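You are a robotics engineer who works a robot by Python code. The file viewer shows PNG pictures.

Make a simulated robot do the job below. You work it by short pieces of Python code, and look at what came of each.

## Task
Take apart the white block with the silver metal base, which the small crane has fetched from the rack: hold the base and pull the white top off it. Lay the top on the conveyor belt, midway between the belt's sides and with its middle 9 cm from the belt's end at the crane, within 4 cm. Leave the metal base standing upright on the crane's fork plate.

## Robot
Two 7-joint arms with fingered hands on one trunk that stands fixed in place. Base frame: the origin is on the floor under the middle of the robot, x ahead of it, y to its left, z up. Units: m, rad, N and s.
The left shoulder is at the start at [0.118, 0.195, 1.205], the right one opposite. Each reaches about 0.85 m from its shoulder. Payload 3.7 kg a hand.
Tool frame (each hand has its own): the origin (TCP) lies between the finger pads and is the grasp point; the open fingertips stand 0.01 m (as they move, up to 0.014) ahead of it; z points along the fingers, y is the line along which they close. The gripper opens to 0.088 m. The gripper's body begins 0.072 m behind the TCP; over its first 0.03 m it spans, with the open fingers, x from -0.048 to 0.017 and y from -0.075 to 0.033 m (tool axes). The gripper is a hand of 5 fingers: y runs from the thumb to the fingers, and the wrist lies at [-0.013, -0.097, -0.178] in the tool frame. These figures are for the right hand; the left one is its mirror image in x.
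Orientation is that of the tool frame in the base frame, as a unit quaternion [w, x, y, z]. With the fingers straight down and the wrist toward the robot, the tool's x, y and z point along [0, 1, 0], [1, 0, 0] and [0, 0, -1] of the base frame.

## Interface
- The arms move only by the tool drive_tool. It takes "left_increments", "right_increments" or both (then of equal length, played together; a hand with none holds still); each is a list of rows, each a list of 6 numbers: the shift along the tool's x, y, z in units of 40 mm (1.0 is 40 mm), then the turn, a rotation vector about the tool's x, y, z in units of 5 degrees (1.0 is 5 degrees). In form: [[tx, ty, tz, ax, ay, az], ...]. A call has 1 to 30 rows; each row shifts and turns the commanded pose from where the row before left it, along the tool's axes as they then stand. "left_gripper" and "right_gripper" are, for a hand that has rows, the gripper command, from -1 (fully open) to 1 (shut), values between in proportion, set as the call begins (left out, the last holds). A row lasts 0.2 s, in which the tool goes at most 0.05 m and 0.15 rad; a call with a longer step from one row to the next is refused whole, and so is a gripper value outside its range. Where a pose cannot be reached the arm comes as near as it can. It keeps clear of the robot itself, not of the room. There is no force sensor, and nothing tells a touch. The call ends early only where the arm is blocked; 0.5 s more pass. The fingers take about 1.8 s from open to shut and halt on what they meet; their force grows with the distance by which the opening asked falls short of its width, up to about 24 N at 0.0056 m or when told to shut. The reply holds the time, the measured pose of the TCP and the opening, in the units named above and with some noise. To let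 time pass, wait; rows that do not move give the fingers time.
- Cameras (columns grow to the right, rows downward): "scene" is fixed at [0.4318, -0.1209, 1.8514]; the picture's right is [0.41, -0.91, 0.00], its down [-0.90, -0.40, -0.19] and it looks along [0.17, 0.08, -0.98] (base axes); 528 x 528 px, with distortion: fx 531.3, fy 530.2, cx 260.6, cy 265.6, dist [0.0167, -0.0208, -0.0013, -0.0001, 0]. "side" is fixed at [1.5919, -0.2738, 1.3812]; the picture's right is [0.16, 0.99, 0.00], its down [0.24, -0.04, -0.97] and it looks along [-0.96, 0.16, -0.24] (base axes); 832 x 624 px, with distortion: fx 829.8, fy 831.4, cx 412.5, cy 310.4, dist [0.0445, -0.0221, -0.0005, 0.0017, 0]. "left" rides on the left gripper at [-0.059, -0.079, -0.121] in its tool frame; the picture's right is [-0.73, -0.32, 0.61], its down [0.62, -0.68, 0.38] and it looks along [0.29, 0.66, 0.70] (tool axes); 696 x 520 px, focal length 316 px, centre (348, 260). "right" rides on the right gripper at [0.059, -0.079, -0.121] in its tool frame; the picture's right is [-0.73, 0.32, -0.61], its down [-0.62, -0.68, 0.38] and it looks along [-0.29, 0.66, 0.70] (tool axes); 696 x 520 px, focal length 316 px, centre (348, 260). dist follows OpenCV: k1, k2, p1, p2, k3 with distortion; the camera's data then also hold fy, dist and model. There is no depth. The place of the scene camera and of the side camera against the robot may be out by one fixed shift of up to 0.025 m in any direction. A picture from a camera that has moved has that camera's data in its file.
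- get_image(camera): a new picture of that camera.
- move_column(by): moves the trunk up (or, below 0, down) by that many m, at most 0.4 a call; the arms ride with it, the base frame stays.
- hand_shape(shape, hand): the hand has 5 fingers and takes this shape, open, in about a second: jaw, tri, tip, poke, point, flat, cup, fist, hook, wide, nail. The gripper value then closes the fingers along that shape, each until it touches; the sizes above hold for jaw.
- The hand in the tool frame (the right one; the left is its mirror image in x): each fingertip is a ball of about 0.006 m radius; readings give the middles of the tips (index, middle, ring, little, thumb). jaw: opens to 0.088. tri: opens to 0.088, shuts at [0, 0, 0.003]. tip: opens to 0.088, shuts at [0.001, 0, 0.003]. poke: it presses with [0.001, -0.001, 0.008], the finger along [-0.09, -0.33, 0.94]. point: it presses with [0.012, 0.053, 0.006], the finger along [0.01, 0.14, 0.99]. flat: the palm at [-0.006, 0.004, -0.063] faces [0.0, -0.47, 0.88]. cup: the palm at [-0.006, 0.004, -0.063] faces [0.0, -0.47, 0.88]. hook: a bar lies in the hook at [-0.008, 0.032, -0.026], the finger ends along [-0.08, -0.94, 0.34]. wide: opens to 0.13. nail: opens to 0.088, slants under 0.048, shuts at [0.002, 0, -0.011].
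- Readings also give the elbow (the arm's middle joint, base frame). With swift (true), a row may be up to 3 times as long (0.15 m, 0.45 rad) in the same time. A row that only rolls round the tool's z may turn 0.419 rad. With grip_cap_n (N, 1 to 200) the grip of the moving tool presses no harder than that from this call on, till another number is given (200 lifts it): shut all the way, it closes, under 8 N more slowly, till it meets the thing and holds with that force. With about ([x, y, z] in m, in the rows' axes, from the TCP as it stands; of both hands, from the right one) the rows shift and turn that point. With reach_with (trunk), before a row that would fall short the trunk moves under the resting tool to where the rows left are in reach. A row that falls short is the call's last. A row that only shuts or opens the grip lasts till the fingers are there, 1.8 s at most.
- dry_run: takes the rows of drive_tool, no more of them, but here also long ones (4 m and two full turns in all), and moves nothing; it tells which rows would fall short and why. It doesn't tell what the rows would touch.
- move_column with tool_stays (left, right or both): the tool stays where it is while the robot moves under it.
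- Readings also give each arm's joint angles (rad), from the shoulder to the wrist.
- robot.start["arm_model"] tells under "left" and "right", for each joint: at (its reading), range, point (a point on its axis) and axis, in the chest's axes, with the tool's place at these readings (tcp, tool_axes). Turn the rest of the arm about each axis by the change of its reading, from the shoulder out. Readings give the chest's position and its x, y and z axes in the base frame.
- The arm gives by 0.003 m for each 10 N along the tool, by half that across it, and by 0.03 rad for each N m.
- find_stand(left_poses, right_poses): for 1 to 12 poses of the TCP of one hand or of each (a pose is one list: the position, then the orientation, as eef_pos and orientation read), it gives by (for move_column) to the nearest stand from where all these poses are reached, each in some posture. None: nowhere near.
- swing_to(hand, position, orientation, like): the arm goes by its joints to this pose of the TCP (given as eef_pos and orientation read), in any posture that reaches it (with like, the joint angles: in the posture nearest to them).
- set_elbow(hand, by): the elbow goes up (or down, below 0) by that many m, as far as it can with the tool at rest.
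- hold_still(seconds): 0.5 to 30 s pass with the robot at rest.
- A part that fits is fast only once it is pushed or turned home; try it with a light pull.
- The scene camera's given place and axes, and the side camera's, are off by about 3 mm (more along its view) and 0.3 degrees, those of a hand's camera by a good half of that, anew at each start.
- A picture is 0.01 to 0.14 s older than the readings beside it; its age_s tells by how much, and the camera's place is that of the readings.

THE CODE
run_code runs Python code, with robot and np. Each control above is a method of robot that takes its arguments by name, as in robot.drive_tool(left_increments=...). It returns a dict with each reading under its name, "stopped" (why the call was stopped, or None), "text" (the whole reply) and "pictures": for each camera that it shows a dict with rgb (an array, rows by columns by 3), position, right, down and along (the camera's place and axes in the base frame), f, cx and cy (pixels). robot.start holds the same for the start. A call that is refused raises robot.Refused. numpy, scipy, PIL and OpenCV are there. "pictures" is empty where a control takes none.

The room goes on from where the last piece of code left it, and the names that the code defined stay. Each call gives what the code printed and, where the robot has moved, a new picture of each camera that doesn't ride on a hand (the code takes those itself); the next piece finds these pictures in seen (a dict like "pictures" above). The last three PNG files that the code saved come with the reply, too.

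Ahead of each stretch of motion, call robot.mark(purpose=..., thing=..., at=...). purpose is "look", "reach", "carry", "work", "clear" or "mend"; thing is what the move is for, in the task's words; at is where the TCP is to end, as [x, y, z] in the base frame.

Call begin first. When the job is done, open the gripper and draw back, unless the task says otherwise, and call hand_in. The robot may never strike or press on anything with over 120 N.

Request:
begin()

```text
The code runs in /workdir/runs/start0.
time_s: 0.0
left_eef_pos: [0.5195, 0.1246, 1.303]
left_orientation: [0.0, 0.707, 0.707, 0.0]
left_width: 0.0879
left_shape: jaw
left_fingertips: [[-0.0047, 0.0488, 0.0023], [0.0085, 0.0499, 0.0031], [0.0231, 0.0493, -0.0001], [0.036, 0.0478, -0.0155], [-0.0006, -0.0499, 0.0011]]
left_joint angles: [2.063, 0.658, -0.958, 1.927, 1.395, -2.011, 1.134]
left_elbow: [0.382, 0.3763, 1.2921]
right_eef_pos: [0.5042, -0.2557, 1.234]
right_orientation: [0.0, 0.707, 0.707, 0.0]
right_width: 0.0875
right_shape: jaw
right_fingertips: [[0.0047, 0.049, 0.0017], [-0.0079, 0.0495, 0.0025], [-0.0234, 0.0504, -0.0006], [-0.0359, 0.0475, -0.0158], [-0.0009, -0.0499, 0.0005]]
right_joint angles: [1.618, 0.995, -0.574, 2.131, -1.813, 1.991, -2.272]
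right_elbow: [0.3166, -0.4647, 1.1928]
trunk travel left (down, up): [-0.225, 0.19]
chest position: [0.0981, -0.0003, 1.2092]
chest axes: [[0.9732, -0.0002, -0.2299], [0.0002, 1.0, 0.0], [0.2299, 0.0, 0.9732]]
at 0 s; pictures: scene, side
```

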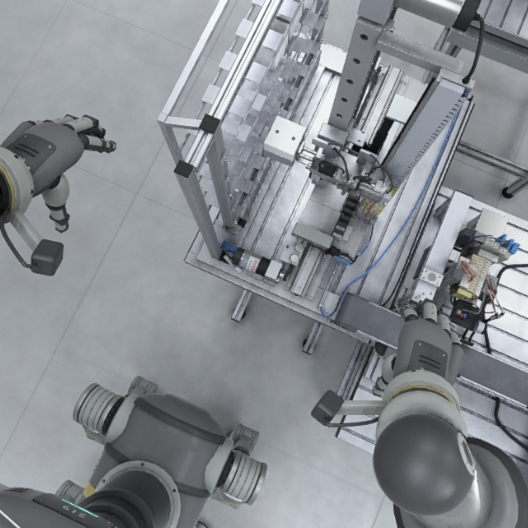

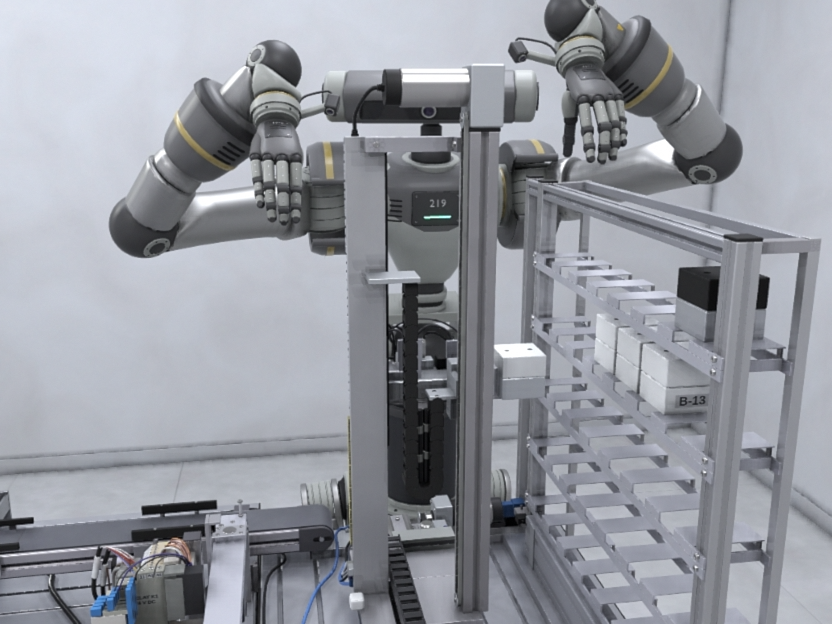

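```python
import numpy as np, cv2, json
from PIL import Image
print(robot.start.keys())
for k,v in robot.start.items():
    if k not in('pictures','text'): print(k,v)
P=robot.start['pictures']
for k,v in P.items():
    print(k,{a:b for a,b in v.items() if a!='rgb'})
def crop(rgb,box,s,name):
    im=Image.fromarray(rgb).crop(box)
    im=im.resize((int(im.width*s),int(im.height*s)),Image.LANCZOS); im.save(name)
crop(P['scene']['rgb'],(150,0,528,400),3,'a.png')
L=robot.get_image(camera='left');R=robot.get_image(camera='right')
print(L.keys(), L['pictures'].keys())
Image.fromarray(L['pictures']['left']['rgb']).save('l.png')
Image.fromarray(R['pictures']['right']['rgb']).save('r.png')
print({a:b for a,b in L['pictures']['left'].items() if a!='rgb'})
```

```text
dict_keys(['stopped', 'text', 'time_s', 'left_eef_pos', 'left_orientation', 'left_width', 'left_shape', 'left_fingertips', 'left_joint angles', 'left_elbow', 'right_eef_pos', 'right_orientation', 'right_width', 'right_shape', 'right_fingertips', 'right_joint angles', 'right_elbow', 'trunk travel left (down, up)', 'chest position', 'chest axes', 'pictures', 'arm_model'])
stopped None
time_s 0.0
left_eef_pos [0.5195, 0.1246, 1.303]
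left_orientation [0.0, 0.707, 0.707, 0.0]
left_width 0.0879
left_shape jaw
left_fingertips [[-0.0047, 0.0488, 0.0023], [0.0085, 0.0499, 0.0031], [0.0231, 0.0493, -0.0001], [0.036, 0.0478, -0.0155], [-0.0006, -0.0499, 0.0011]]
left_joint angles [2.063, 0.658, -0.958, 1.927, 1.395, -2.011, 1.134]
left_elbow [0.382, 0.3763, 1.2921]
right_eef_pos [0.5042, -0.2557, 1.234]
right_orientation [0.0, 0.707, 0.707, 0.0]
right_width 0.0875
right_shape jaw
right_fingertips [[0.0047, 0.049, 0.0017], [-0.0079, 0.0495, 0.0025], [-0.0234, 0.0504, -0.0006], [-0.0359, 0.0475, -0.0158], [-0.0009, -0.0499, 0.0005]]
right_joint angles [1.618, 0.995, -0.574, 2.131, -1.813, 1.991, -2.272]
right_elbow [0.3166, -0.4647, 1.1928]
trunk travel left (down, up) [-0.225, 0.19]
chest position [0.0981, -0.0003, 1.2092]
chest axes [[0.9732, -0.0002, -0.2299], [0.0002, 1.0, 0.0], [0.2299, 0.0, 0.9732]]
arm_model {'left': {'at': [2.0628, 0.65816, -0.95888, 1.92615, 1.39434, -2.0101, 1.13446], 'range': [[-1.15192, 2.96706], [-0.40143, 2.56563], [-2.56563, 2.56563], [0.03491, 2.51327], [-2.86234, 2.86234], [-2.00713, 2.00713], [-3.00197, 3.00197]], 'point': [[0.02, 0.125, 0.0], [0.02, 0.195, 0.0], [0.0896, 0.2561, 0.0373], [0.2572, 0.3791, 0.1467], [0.2704, 0.309, 0.2206], [0.253, 0.1377, 0.3389], [0.2953, 0.1376, 0.3038]], 'axis': [[0.0, -1.0, 0.0], [-0.4724, 0.0, 0.8814], [-0.6973, -0.6116, -0.3737], [0.6963, -0.4544, -0.5555], [0.0832, 0.8199, -0.5664], [-0.5796, -0.4225, -0.6968], [-0.7691, 0.0009, 0.6392]], 'slides': [False, False, False, False, False, False, False], 'tcp': [0.3881, 0.1249, 0.1881], 'tool_axes': [[0.0007, 1.0, -0.0005], [0.9733, -0.0006, 0.2295], [0.2295, -0.0007, -0.9733]]}, 'right': {'at': [1.6174, 0.99466, -0.57491, 2.13157, -1.81322, 1.99107, -2.27329], 'range': [[-1.15192, 2.96706],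 [-0.40143, 2.56563], [-2.56563, 2.56563], [0.03491, 2.51327], [-2.86234, 2.86234], [-2.00713, 2.00713], [-3.00197, 3.00197]], 'point': [[0.02, -0.125, 0.0], [0.02, -0.195, 0.0], [0.0743, -0.2787, 0.0025], [0.2136, -0.4652, 0.0342], [0.2403, -0.4133, 0.1188], [0.2535, -0.2677, 0.2681], [0.2958, -0.2677, 0.2329]], 'axis': [[0.0, -1.0, 0.0], [0.0466, 0.0, -0.9989], [0.5443, -0.8385, 0.0254], [-0.7283, -0.4573, 0.5103], [0.0631, 0.6968, 0.7145], [-0.4876, 0.6462, -0.5871], [0.7693, -0.0001, -0.6389]], 'slides': [False, False, False, False, False, False, False], 'tcp': [0.3886, -0.2551, 0.1173], 'tool_axes': [[0.0002, 1.0, 0.0], [0.9732, -0.0002, 0.2299], [0.2299, 0.0, -0.9732]]}}
scene {'position': array([ 0.4318, -0.1209,  1.8514]), 'right': array([ 0.4079, -0.913 ,  0.    ]), 'down': array([-0.8968, -0.4007, -0.1875]), 'along': array([ 0.1712,  0.0765, -0.9823]), 'f': 531.3, 'cx': 260.6, 'cy': 265.6, 'fy': 530.2, 'dist': array([ 0.0167, -0.0208, -0.0013, -0.0001,  0.    ]), 'model': 'radial', 'age_s': 0.106}
right {'position': array([ 0.4243, -0.1958,  1.3558]), 'right': array([ 0.3231, -0.7259,  0.6071]), 'down': array([-0.6816, -0.6236, -0.3828]), 'along': array([ 0.6565, -0.2902, -0.6963]), 'f': 315.6, 'cx': 348.0, 'cy': 260.0, 'age_s': 0.033}
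left {'position': array([0.441 , 0.0652, 1.4251]), 'right': array([-0.3235, -0.7263, -0.6065]), 'down': array([-0.6806,  0.6239, -0.384 ]), 'along': array([ 0.6574,  0.2886, -0.6962]), 'f': 315.6, 'cx': 348.0, 'cy': 260.0, 'age_s': 0.043}
side {'position': array([ 1.5919, -0.2738,  1.3812]), 'right': array([0.1634, 0.9866, 0.    ]), 'down': array([ 0.2383, -0.0395, -0.9704]), 'along': array([-0.9574,  0.1586, -0.2415]), 'f': 829.8, 'cx': 412.5, 'cy': 310.4, 'fy': 831.4, 'dist': array([ 0.0445, -0.0221, -0.0005,  0.0017,  0.    ]), 'model': 'radial', 'age_s': 0.085}
dict_keys(['stopped', 'text', 'taken', 'pictures']) dict_keys(['left'])
{'position': array([0.441 , 0.0652, 1.4251]), 'right': array([-0.3235, -0.7263, -0.6065]), 'down': array([-0.6806,  0.6239, -0.384 ]), 'along': array([ 0.6574,  0.2886, -0.6962]), 'f': 315.6, 'cx': 348.0, 'cy': 260.0, 'age_s': 0.043}
at 0 s; pictures: a.png, l.png, r.png
```

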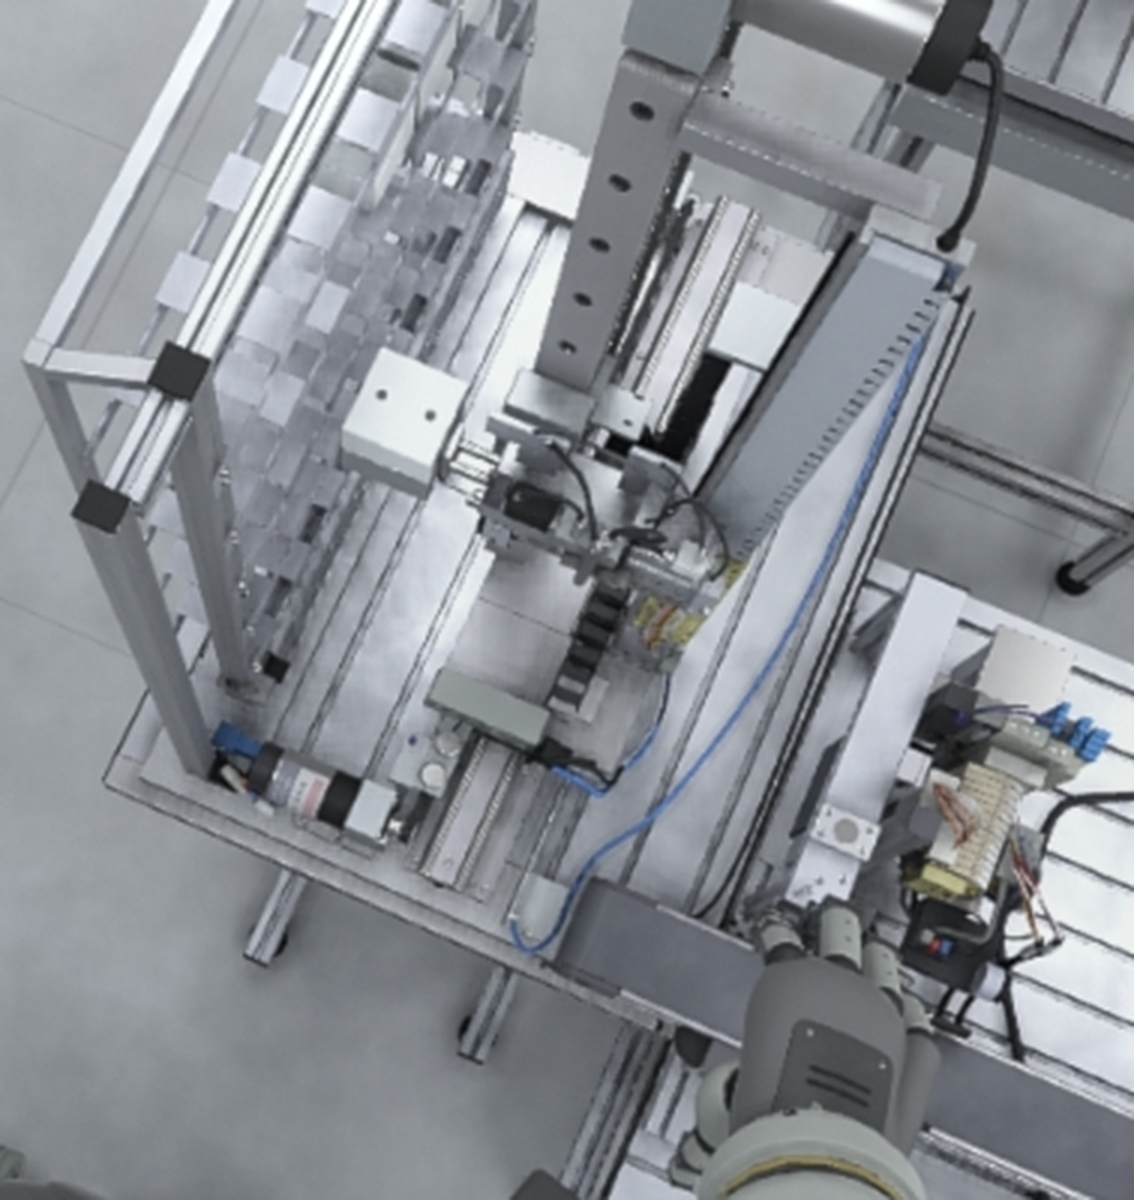

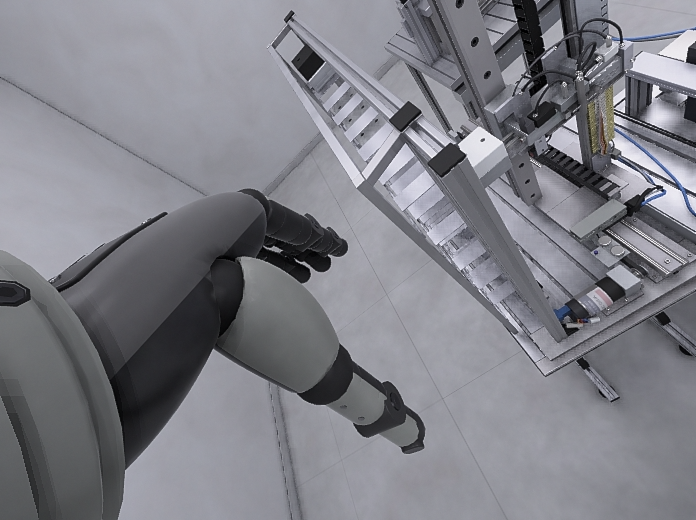

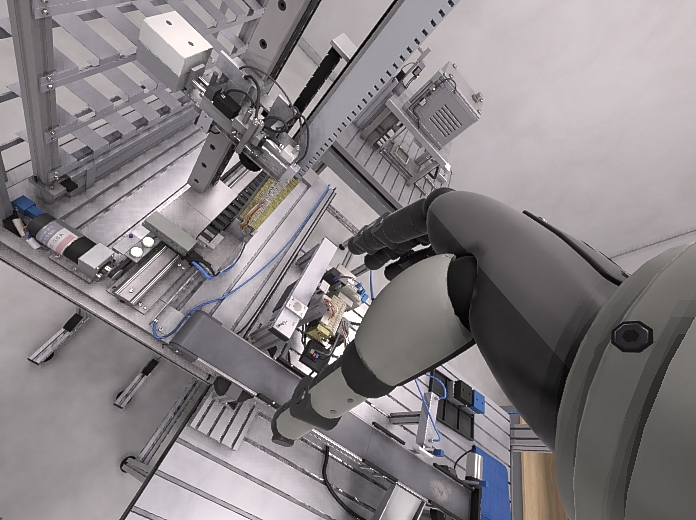

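```python
C={'scene':P['scene'],'side':P['side'],'left':L['pictures']['left'],'right':R['pictures']['right']}
from PIL import ImageDraw
def gridcrop(rgb,box,s,name=None,step=10):
    im=Image.fromarray(rgb).crop(box)
    im=im.resize((int(im.width*s),int(im.height*s)),Image.BICUBIC)
    d=ImageDraw.Draw(im)
    for x in range((box[0]//step+1)*step,box[2],step):
        X=(x-box[0]+.5)*s; d.line([X,0,X,8],fill=(255,0,0)); d.text((X+2,8),str(x),fill=(255,0,0))
    for y in range((box[1]//step+1)*step,box[3],step):
        Y=(y-box[1]+.5)*s; d.line([0,Y,8,Y],fill=(255,0,0)); d.text((10,Y-4),str(y),fill=(255,0,0))
    if name: im.save(name)
    return im
gridcrop(C['scene']['rgb'],(250,100,350,200),10,'a.png')
gridcrop(C['side']['rgb'],(470,320,570,420),10,'b.png')
gridcrop(C['right']['rgb'],(125,0,245,120),9,'c.png')
```

```text
at 0 s; pictures: a.png, b.png, c.png
```

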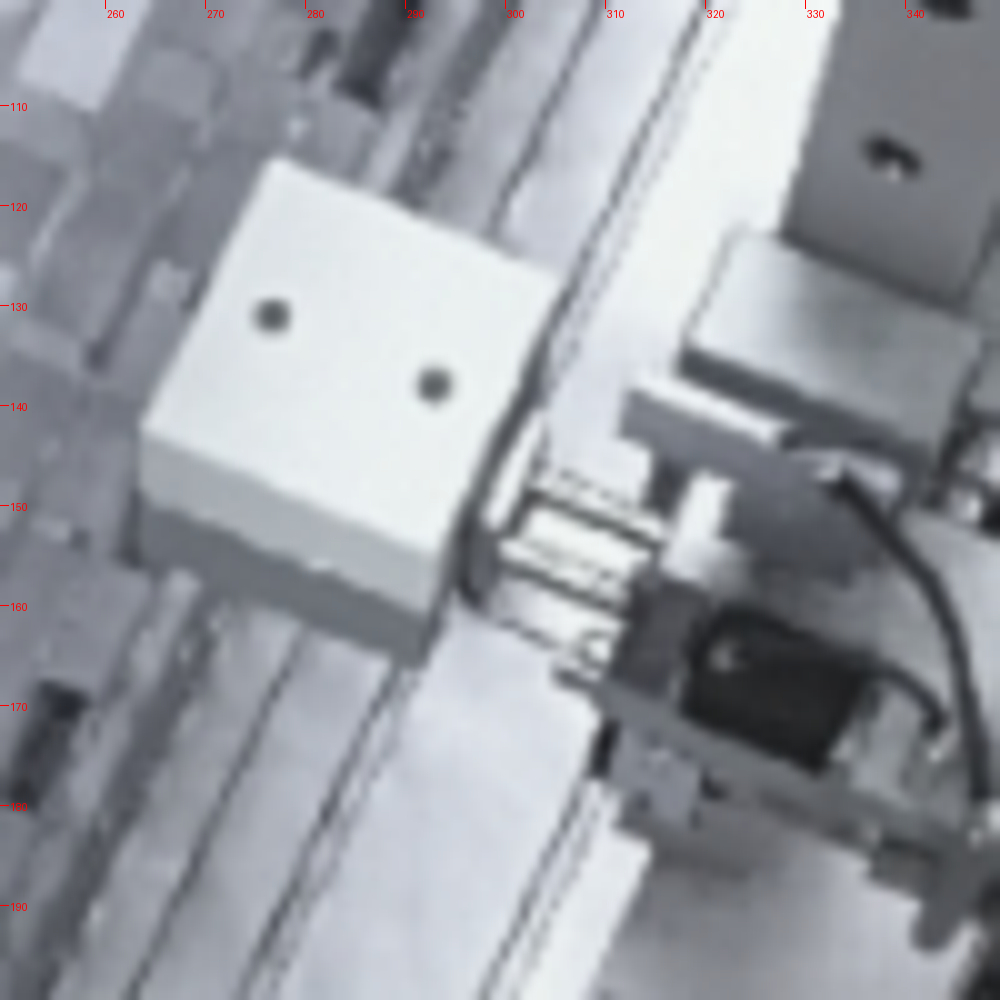

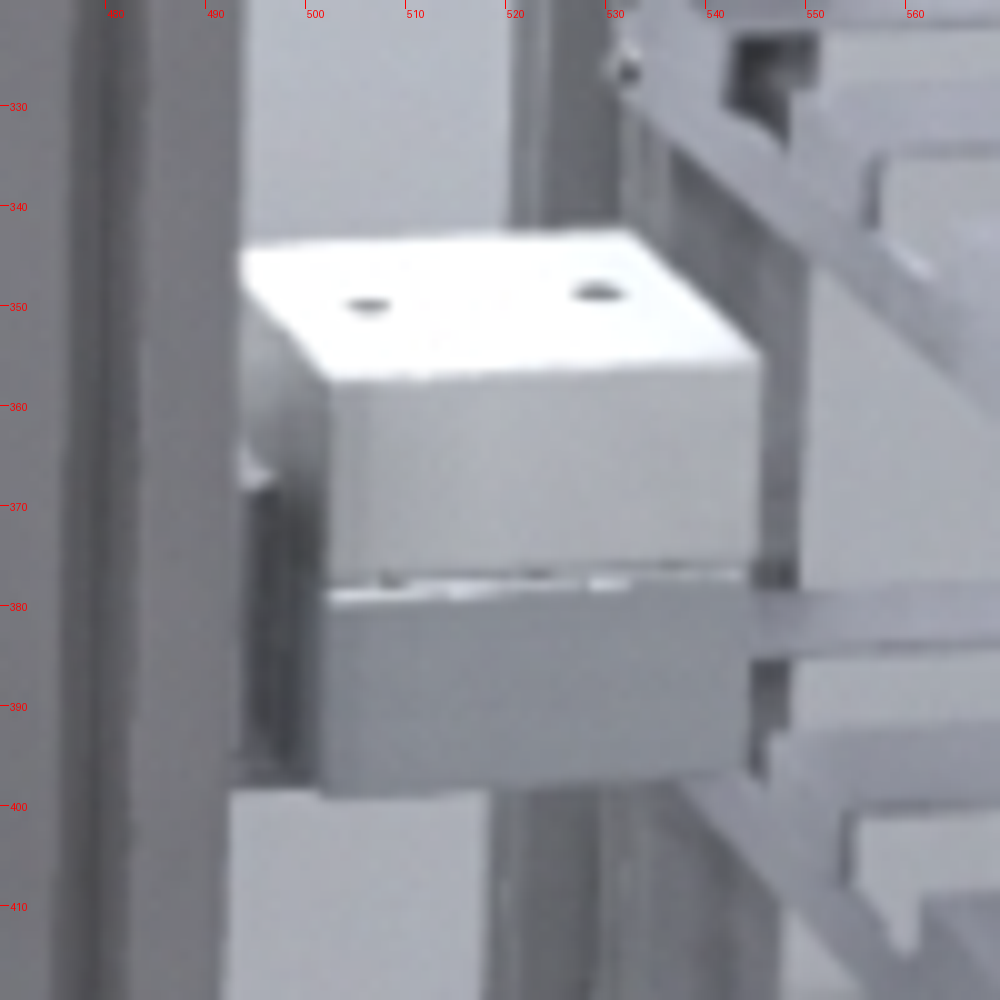

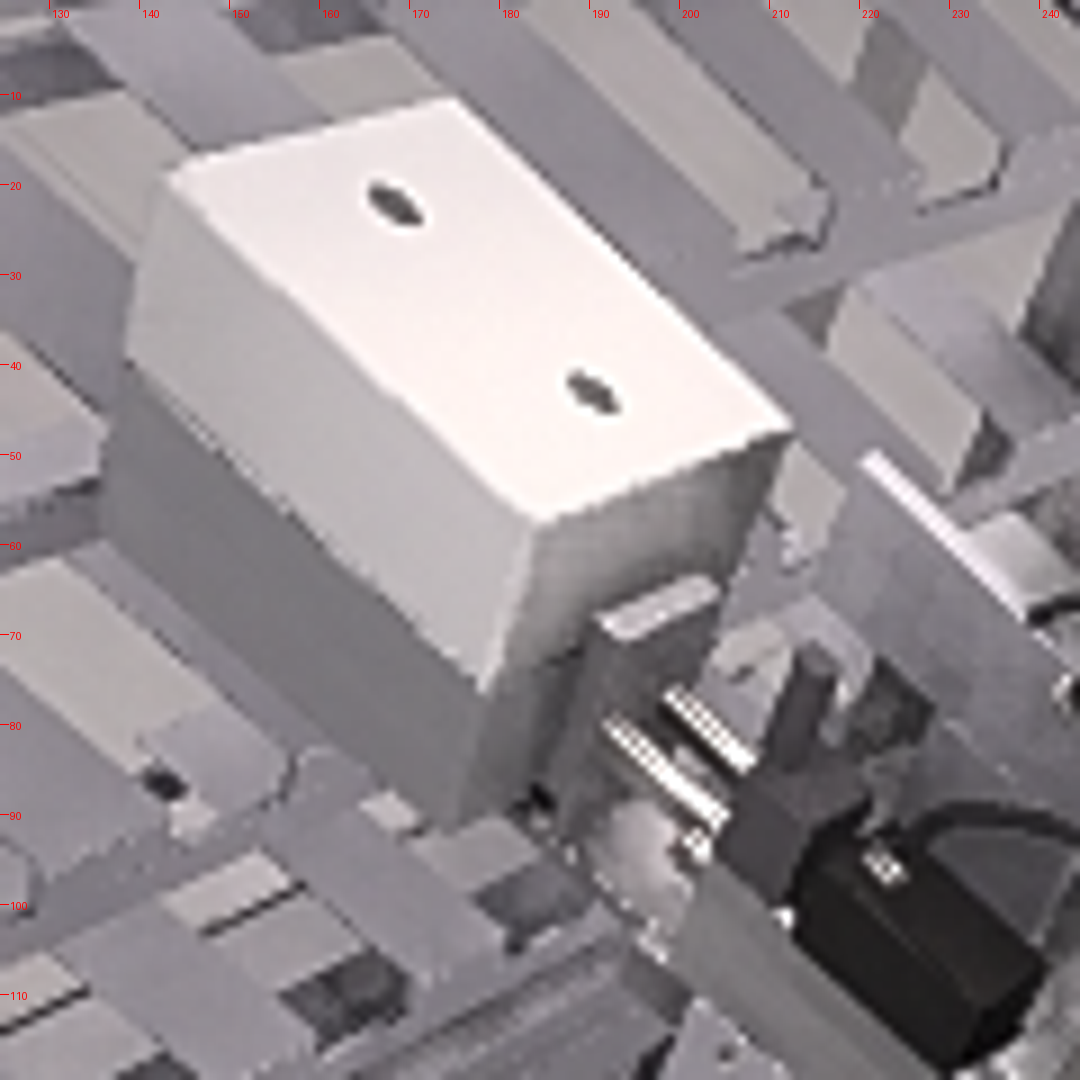

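```python
gridcrop(C['left']['rgb'],(430,100,550,220),9,'a.png')
gridcrop(C['side']['rgb'],(320,160,640,620),3,'b.png',20)
gridcrop(C['right']['rgb'],(0,0,360,360),3.2,'c.png',20)
```

```text
at 0 s; pictures: a.png, b.png, c.png
```

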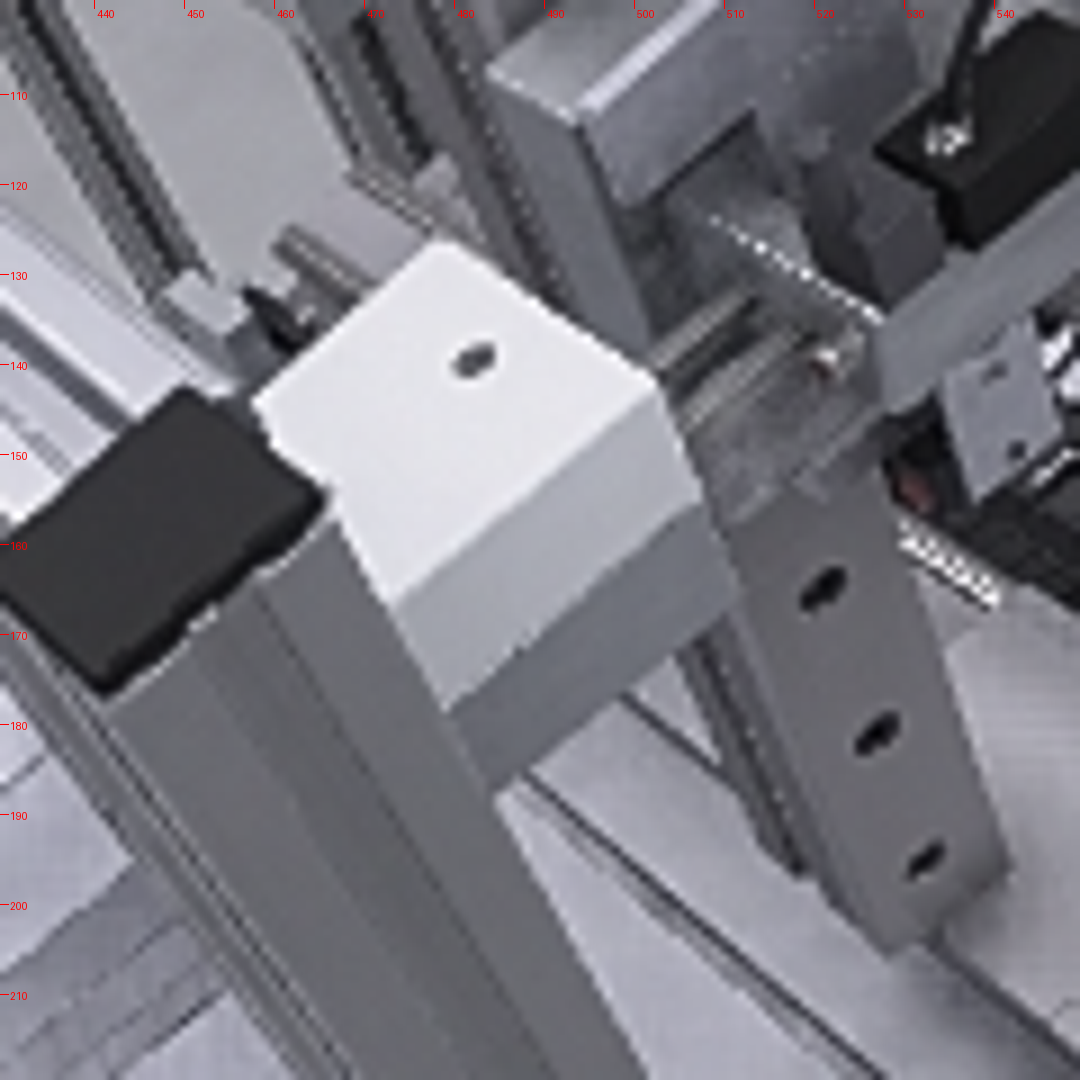

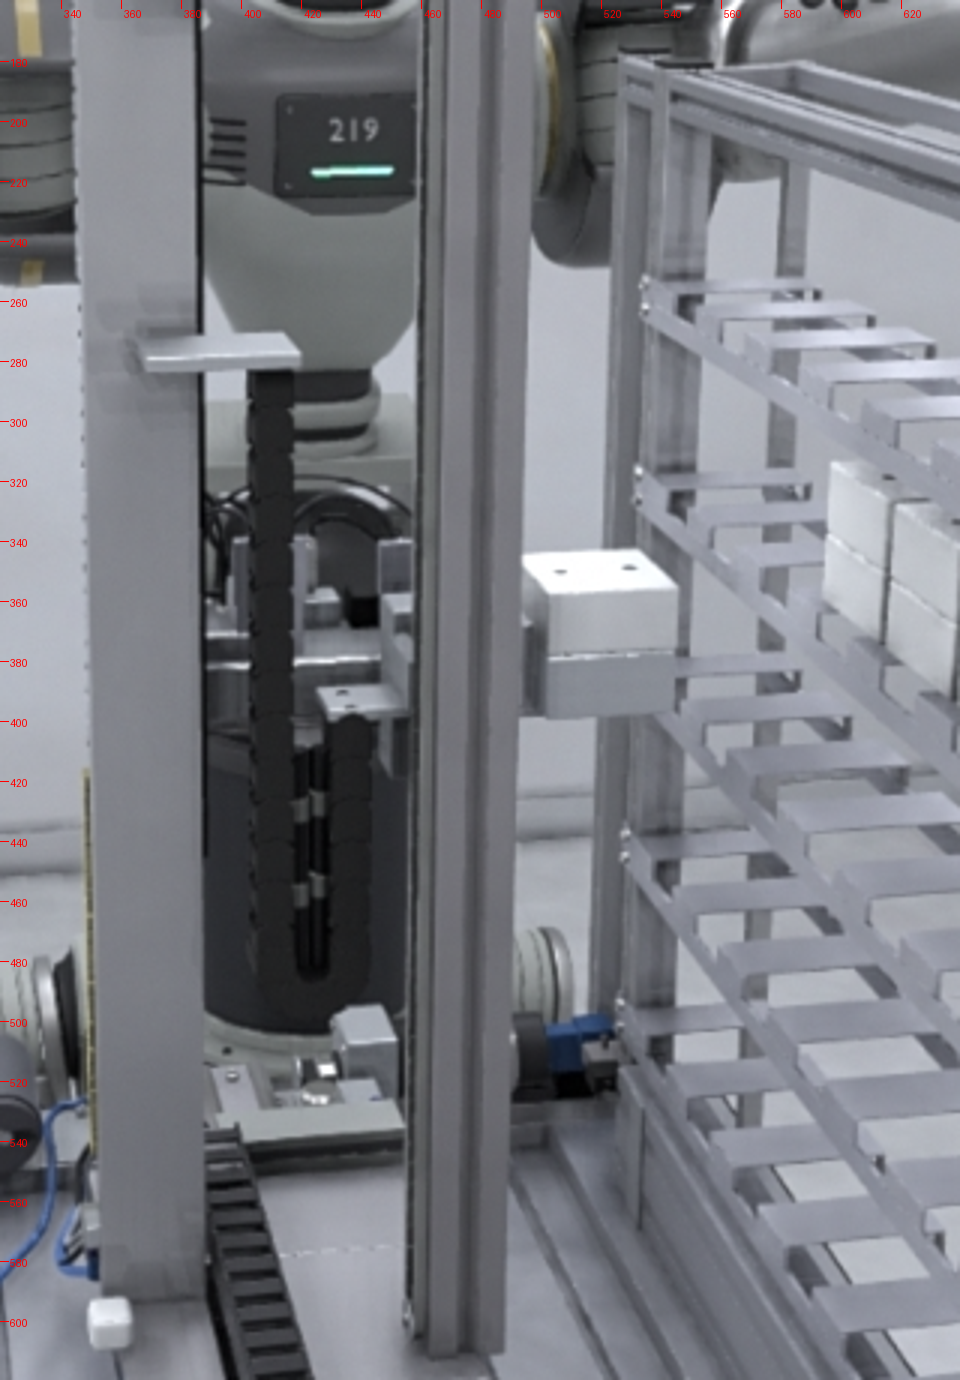

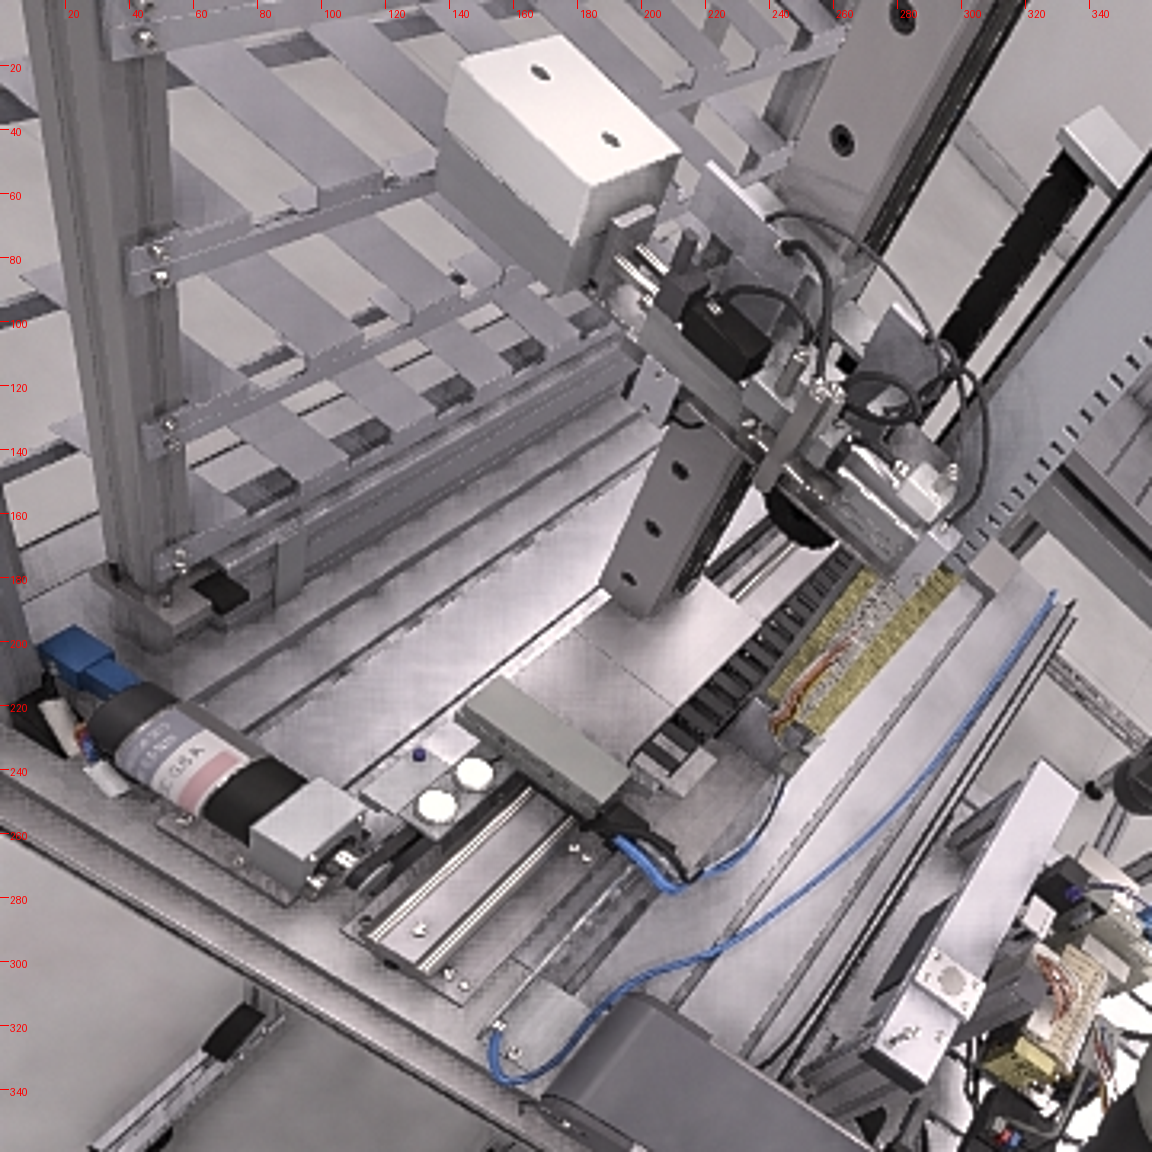

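```python
from scipy.optimize import least_squares
from scipy.spatial.transform import Rotation as Rot
def Rm(c): return np.array([c['right'],c['down'],c['along']])
def proj(c,p,shift=None):
    p=np.atleast_2d(p).astype(float)
    q=(p-c['position']-(0 if shift is None else shift))@Rm(c).T
    x=q[:,0]/q[:,2];y=q[:,1]/q[:,2]
    if 'dist' in c:
        k1,k2,p1,p2,k3=c['dist'];r2=x*x+y*y;g=1+k1*r2+k2*r2**2+k3*r2**3
        x,y=x*g+2*p1*x*y+p2*(r2+2*x*x), y*g+p1*(r2+2*y*y)+2*p2*x*y
    return np.c_[c['f']*x+c['cx'],c.get('fy',c['f'])*y+c['cy']]
def ray(c,uv):
    K=np.array([[c['f'],0,c['cx']],[0,c.get('fy',c['f']),c['cy']],[0,0,1]])
    xy=cv2.undistortPoints(np.array([[uv]],float),K,np.array(c.get('dist',np.zeros(5)),float))[0,0]
    d=np.r_[xy,1]@Rm(c); return d/np.linalg.norm(d)
def tri(obs,CC=None):
    CC=CC or C
    A=np.zeros((3,3));b=np.zeros(3)
    for k,uv in obs.items():
        d=ray(CC[k],uv);M=np.eye(3)-np.outer(d,d);A+=M;b+=M@CC[k]['position']
    p=np.linalg.solve(A,b)
    return p,{k:np.round(proj(CC[k],p)[0]-uv,1) for k,uv in obs.items()}
O={'FL':{'scene':(277,115),'side':(545.8,355.1),'right':(174.7,10.3)},
'FR':{'scene':(305.5,127),'side':(502.5,357.5),'right':(212.8,47.3),'left':(478.7,125.8)},
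'NR':{'scene':(293.2,154.8),'right':(184.3,57.6),'left':(502.6,141.7)},
'NL':{'scene':(263.7,142),'side':(532.5,342.5),'right':(143.2,18.7)},
'hL':{'scene':(276.7,131.1),'side':(529.3,348.7),'right':(168.4,22.2)},
'hR':{'scene':(292.9,138),'side':(506.3,350),'right':(190.4,43.1),'left':(482.2,139.5)},
'NRm':{'scene':(292.3,160.5),'right':(178.2,75.8),'left':(507.2,155.3)},
'NRb':{'scene':(291.2,166.3),'right':(175,90.5),'left':(511,166.5)},
}
np.set_printoptions(precision=4,suppress=True,linewidth=160)
for k,o in O.items():
    print(k,*tri(o))
    if 'left' in o and 'right' in o: print('   hands',*tri({a:o[a] for a in('left','right')}))
    if 'scene' in o and 'side' in o: print('   fixed',*tri({a:o[a] for a in('scene','side')}))
gridcrop(C['scene']['rgb'],(140,80,290,300),5,'a.png')
gridcrop(C['left']['rgb'],(250,0,696,400),2.6,'b.png',20)
gridcrop(C['scene']['rgb'],(300,240,528,420),5,'c.png')
```

```text
FL [0.7724 0.0072 1.1157] {'scene': array([-1.6,  3.5]), 'side': array([0.1, 3. ]), 'right': array([ 4. , -5.2])}
   fixed [0.7761 0.0061 1.1205] {'scene': array([0.2, 0.2]), 'side': array([ 0.4, -0.1])}
FR [ 0.7695 -0.0415  1.115 ] {'scene': array([-0.8,  5.9]), 'side': array([-1.4,  2.7]), 'right': array([ 2.8, -3.4]), 'left': array([-5.3, -0.4])}
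   hands [ 0.7611 -0.0441  1.1157] {'left': array([0.1, 0.4]), 'right': array([ 0.4, -0.2])}
   fixed [ 0.7758 -0.0406  1.1202] {'scene': array([0.6, 0.5]), 'side': array([ 1.2, -0.3])}
NR [ 0.7256 -0.0418  1.1102] {'scene': array([-0.3,  5.1]), 'right': array([4.4, 0.4]), 'left': array([-6.1,  1. ])}
   hands [ 0.7142 -0.0439  1.1167] {'left': array([0.2, 0.4]), 'right': array([ 0.4, -0.3])}
NL [0.7255 0.0069 1.1162] {'scene': array([-1. ,  3.6]), 'side': array([-0.,  3.]), 'right': array([ 3.2, -6.5])}
   fixed [0.729  0.0064 1.121 ] {'scene': array([0.3, 0.3]), 'side': array([ 0.6, -0.2])}
hL [ 0.7485 -0.0034  1.1165] {'scene': array([-1.3,  3.7]), 'side': array([0.5, 2.8]), 'right': array([ 3.9, -5.4])}
   fixed [ 0.7522 -0.0043  1.1212] {'scene': array([0.4, 0.4]), 'side': array([ 0.8, -0.2])}
hR [ 0.7458 -0.0308  1.116 ] {'scene': array([-1.2,  5.6]), 'side': array([-1.4,  2.5]), 'right': array([ 3.3, -3.2]), 'left': array([-5.2, -0.4])}
   hands [ 0.7378 -0.0332  1.1169] {'left': array([0.2, 0.4]), 'right': array([ 0.5, -0.3])}
   fixed [ 0.7522 -0.0303  1.1209] {'scene': array([0.4, 0.4]), 'side': array([ 0.8, -0.2])}
NRm [ 0.7263 -0.041   1.0851] {'scene': array([-0.7,  5.1]), 'right': array([4.4, 0.7]), 'left': array([-6. ,  0.6])}
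   hands [ 0.7144 -0.0429  1.0926] {'left': array([0. , 0.2]), 'right': array([ 0.2, -0.1])}
NRb [ 0.7264 -0.0408  1.0635] {'scene': array([-0.5,  4.4]), 'right': array([2.8, 0.9]), 'left': array([-5.5, -0.3])}
   hands [ 0.716  -0.0426  1.0705] {'left': array([-0.3, -0.6]), 'right': array([-0.6,  0.4])}
at 0 s; pictures: a.png, b.png, c.png
```

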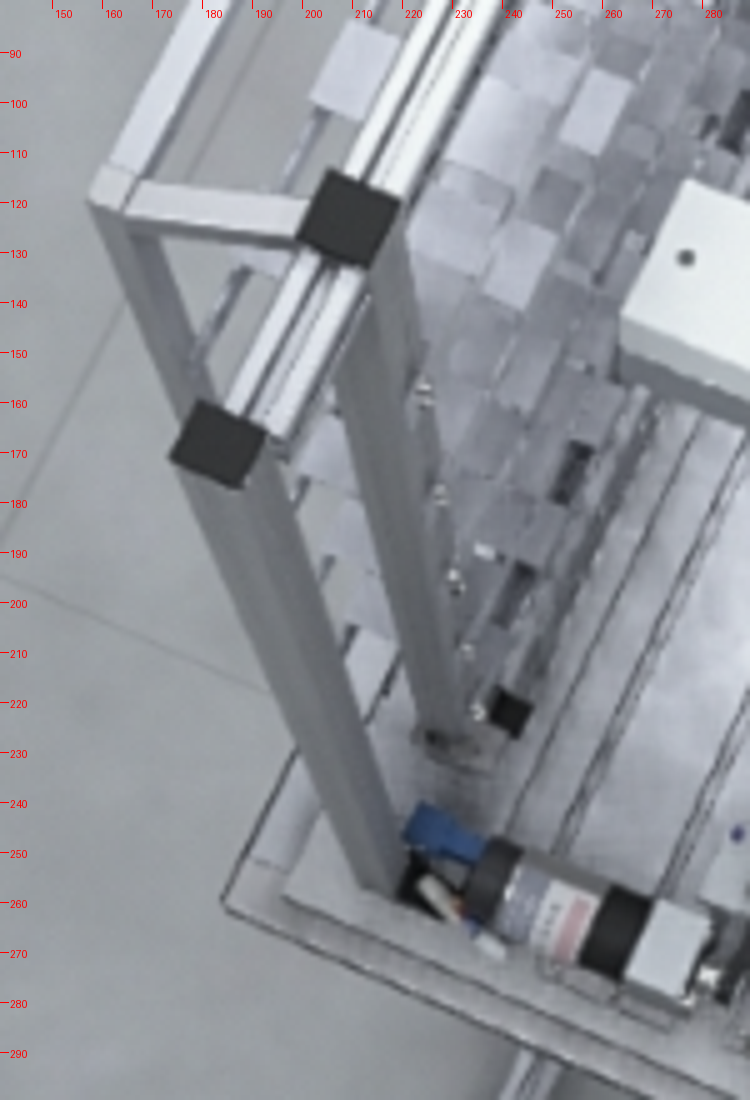

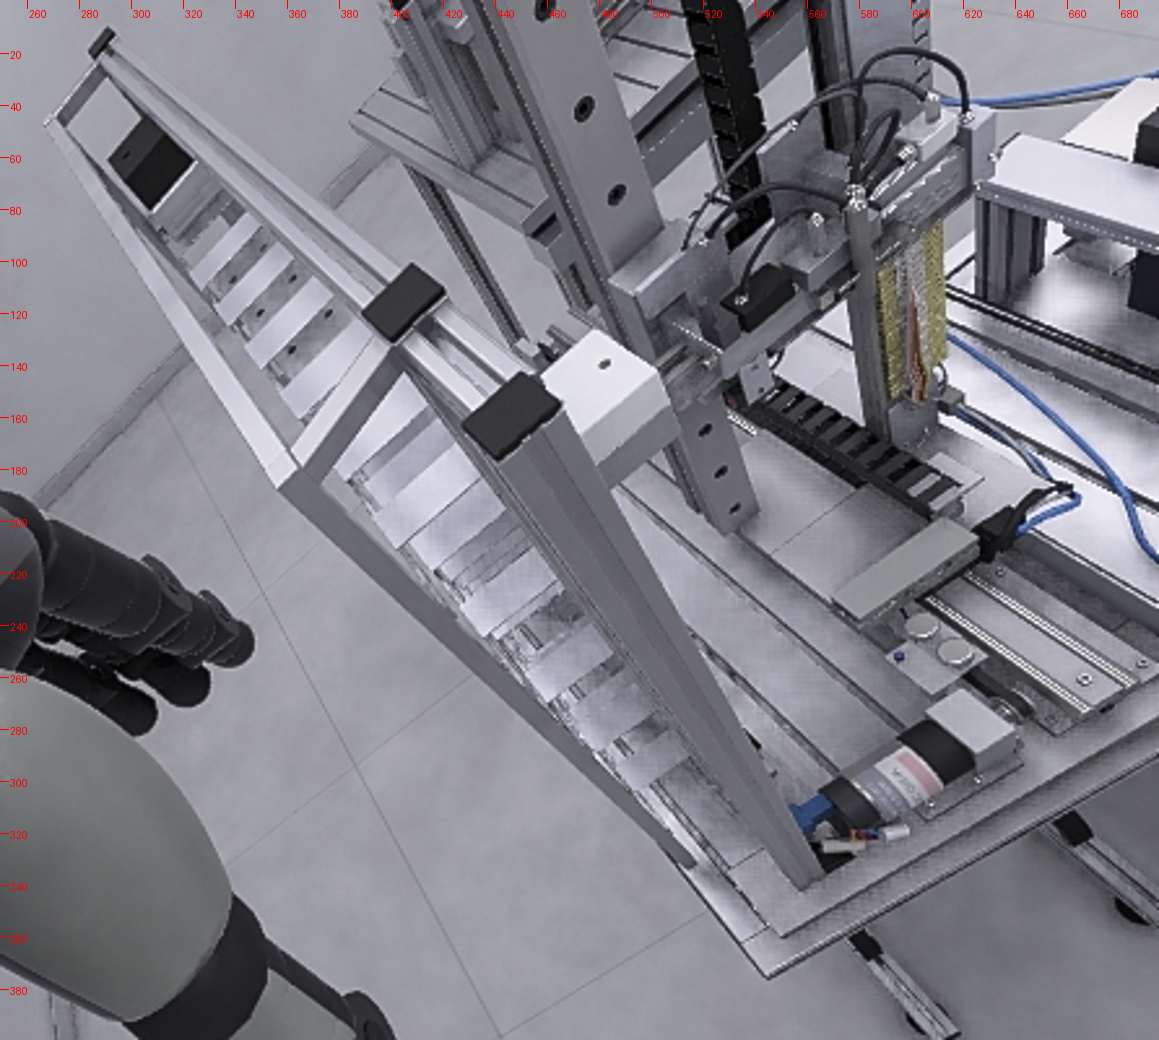

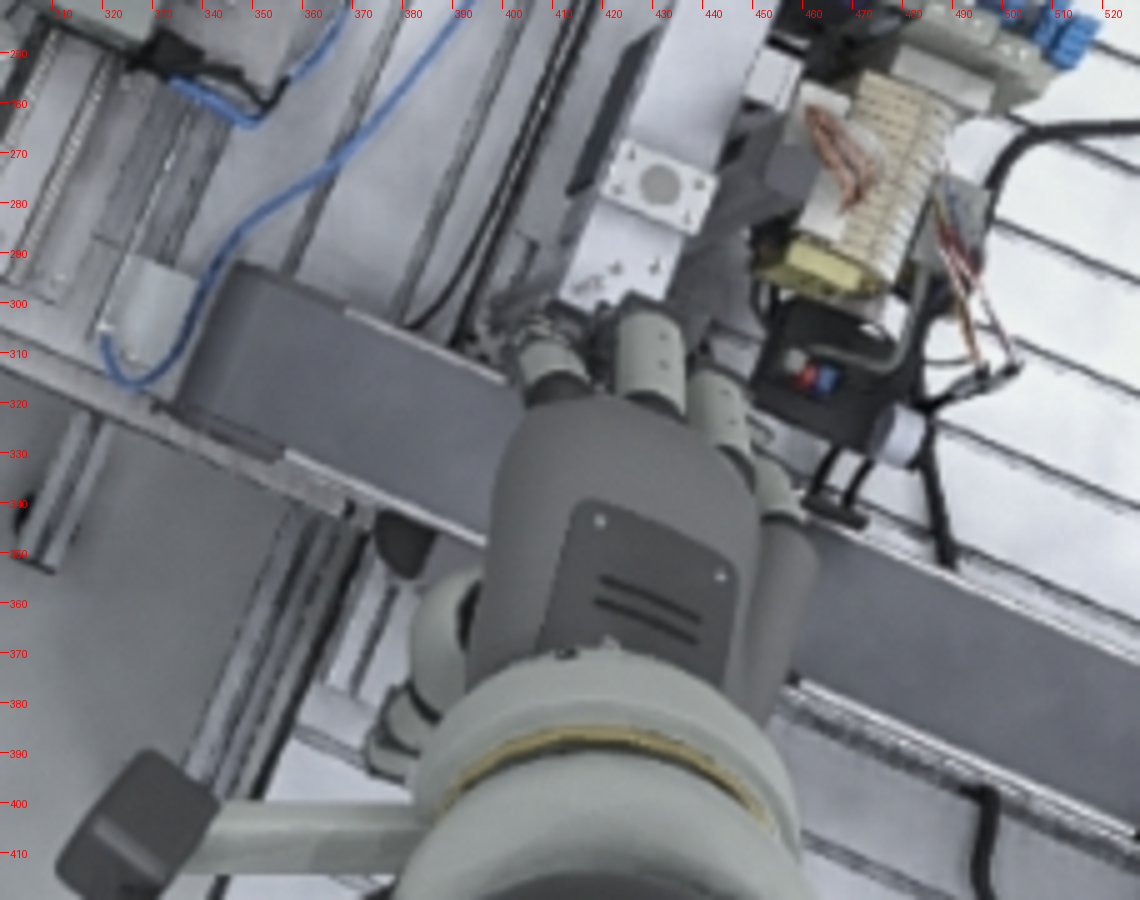

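```python
SH=np.array([-0.0146,-0.003,-0.0042])
def fix(c):
    c=dict(c); c['position']=c['position']+SH; return c
C['scene']=fix(P['scene']);C['side']=fix(P['side'])
for k,o in O.items(): print(k,*tri(o))
def onz(c,uv,z):
    d=ray(c,uv);return c['position']+d*(z-c['position'][2])/d[2]
def onx(c,uv,x):
    d=ray(c,uv);return c['position']+d*(x-c['position'][0])/d[0]
def ony(c,uv,y):
    d=ray(c,uv);return c['position']+d*(y-c['position'][1])/d[1]
print('post1 cap',tri({'scene':(183.3,168.3),'left':(446.5,159),'side':(534.5,176.5)}))
print('post2 cap',tri({'scene':(209.3,123),'left':(404.7,115),'side':(547.5,181.5)}))
print('far cap',tri({'left':(288.7,15.5),'side':(742,237)}))
print('outer corner',tri({'scene':(161,116.5),'left':(360,181),'side':(586,181)}))
print('screw',tri({'scene':(224.3,158),'right':(45,11.3),'side':(534,258)}))
print('button1',tri({'scene':(299,247.3),'right':(147.5,241.3),'left':(604,240.3)}))
gridcrop(C['scene']['rgb'],(290,100,420,230),8,'a.png')
gridcrop(C['left']['rgb'],(470,0,650,180),6,'b.png')
gridcrop(C['right']['rgb'],(170,20,330,200),6,'c.png')
```

```text
FL [0.7613 0.0032 1.1159] {'scene': array([0.1, 0.4]), 'side': array([0.4, 0.1]), 'right': array([ 0.3, -0.4])}
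FR [ 0.7611 -0.0438  1.1158] {'scene': array([0.7, 0.7]), 'side': array([ 0.9, -0.1]), 'right': array([ 0.2, -0.5]), 'left': array([-0.1,  0.4])}
NR [ 0.7141 -0.0437  1.1168] {'scene': array([0.3, 0.1]), 'right': array([ 0.2, -0.5]), 'left': array([0. , 0.5])}
NL [0.7149 0.0028 1.1165] {'scene': array([0.8, 0.3]), 'side': array([0.3, 0.2]), 'right': array([-1.1, -1.2])}
hL [ 0.7376 -0.0074  1.1168] {'scene': array([0.5, 0.5]), 'side': array([ 0.7, -0.1]), 'right': array([-0. , -0.4])}
hR [ 0.7377 -0.0332  1.1168] {'scene': array([0.4, 0.2]), 'side': array([ 0.8, -0.3]), 'right': array([ 0.5, -0.2]), 'left': array([0.3, 0.5])}
NRm [ 0.7148 -0.0429  1.0924] {'scene': array([-0.1,  0.2]), 'right': array([ 0.4, -0. ]), 'left': array([-0.1,  0.1])}
NRb [ 0.7148 -0.0427  1.0713] {'scene': array([ 0.1, -0.5]), 'right': array([-1.1,  0.3]), 'left': array([ 0.2, -0.6])}
post1 cap (array([0.5793, 0.0413, 1.2893]), {'scene': array([0.7, 0.7]), 'left': array([-1.4,  0.5]), 'side': array([ 0.2, -0.2])})
post2 cap (array([0.6399, 0.038 , 1.2885]), {'scene': array([0.7, 0.9]), 'left': array([-1.3,  0.4]), 'side': array([ 0.3, -0.2])})
far cap (array([1.0539, 0.0374, 1.2862]), {'left': array([-0.9, -0.2]), 'side': array([-1.5,  1.6])})
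outer corner (array([0.6248, 0.0905, 1.2865]), {'scene': array([1.4, 1.8]), 'left': array([-3.3,  0.2]), 'side': array([0.2, 0.1])})
screw (array([0.6307, 0.0198, 1.1737]), {'scene': array([ 3.2, 15.7]), 'right': array([-13.5, -75.9]), 'side': array([-7.1, 19.2])})
button1 (array([ 0.6517, -0.0991,  0.8638]), {'scene': array([ 0.1, -0.6]), 'right': array([-0.5,  0.3]), 'left': array([ 0.4, -0.2])})
at 0 s; pictures: a.png, b.png, c.png
```

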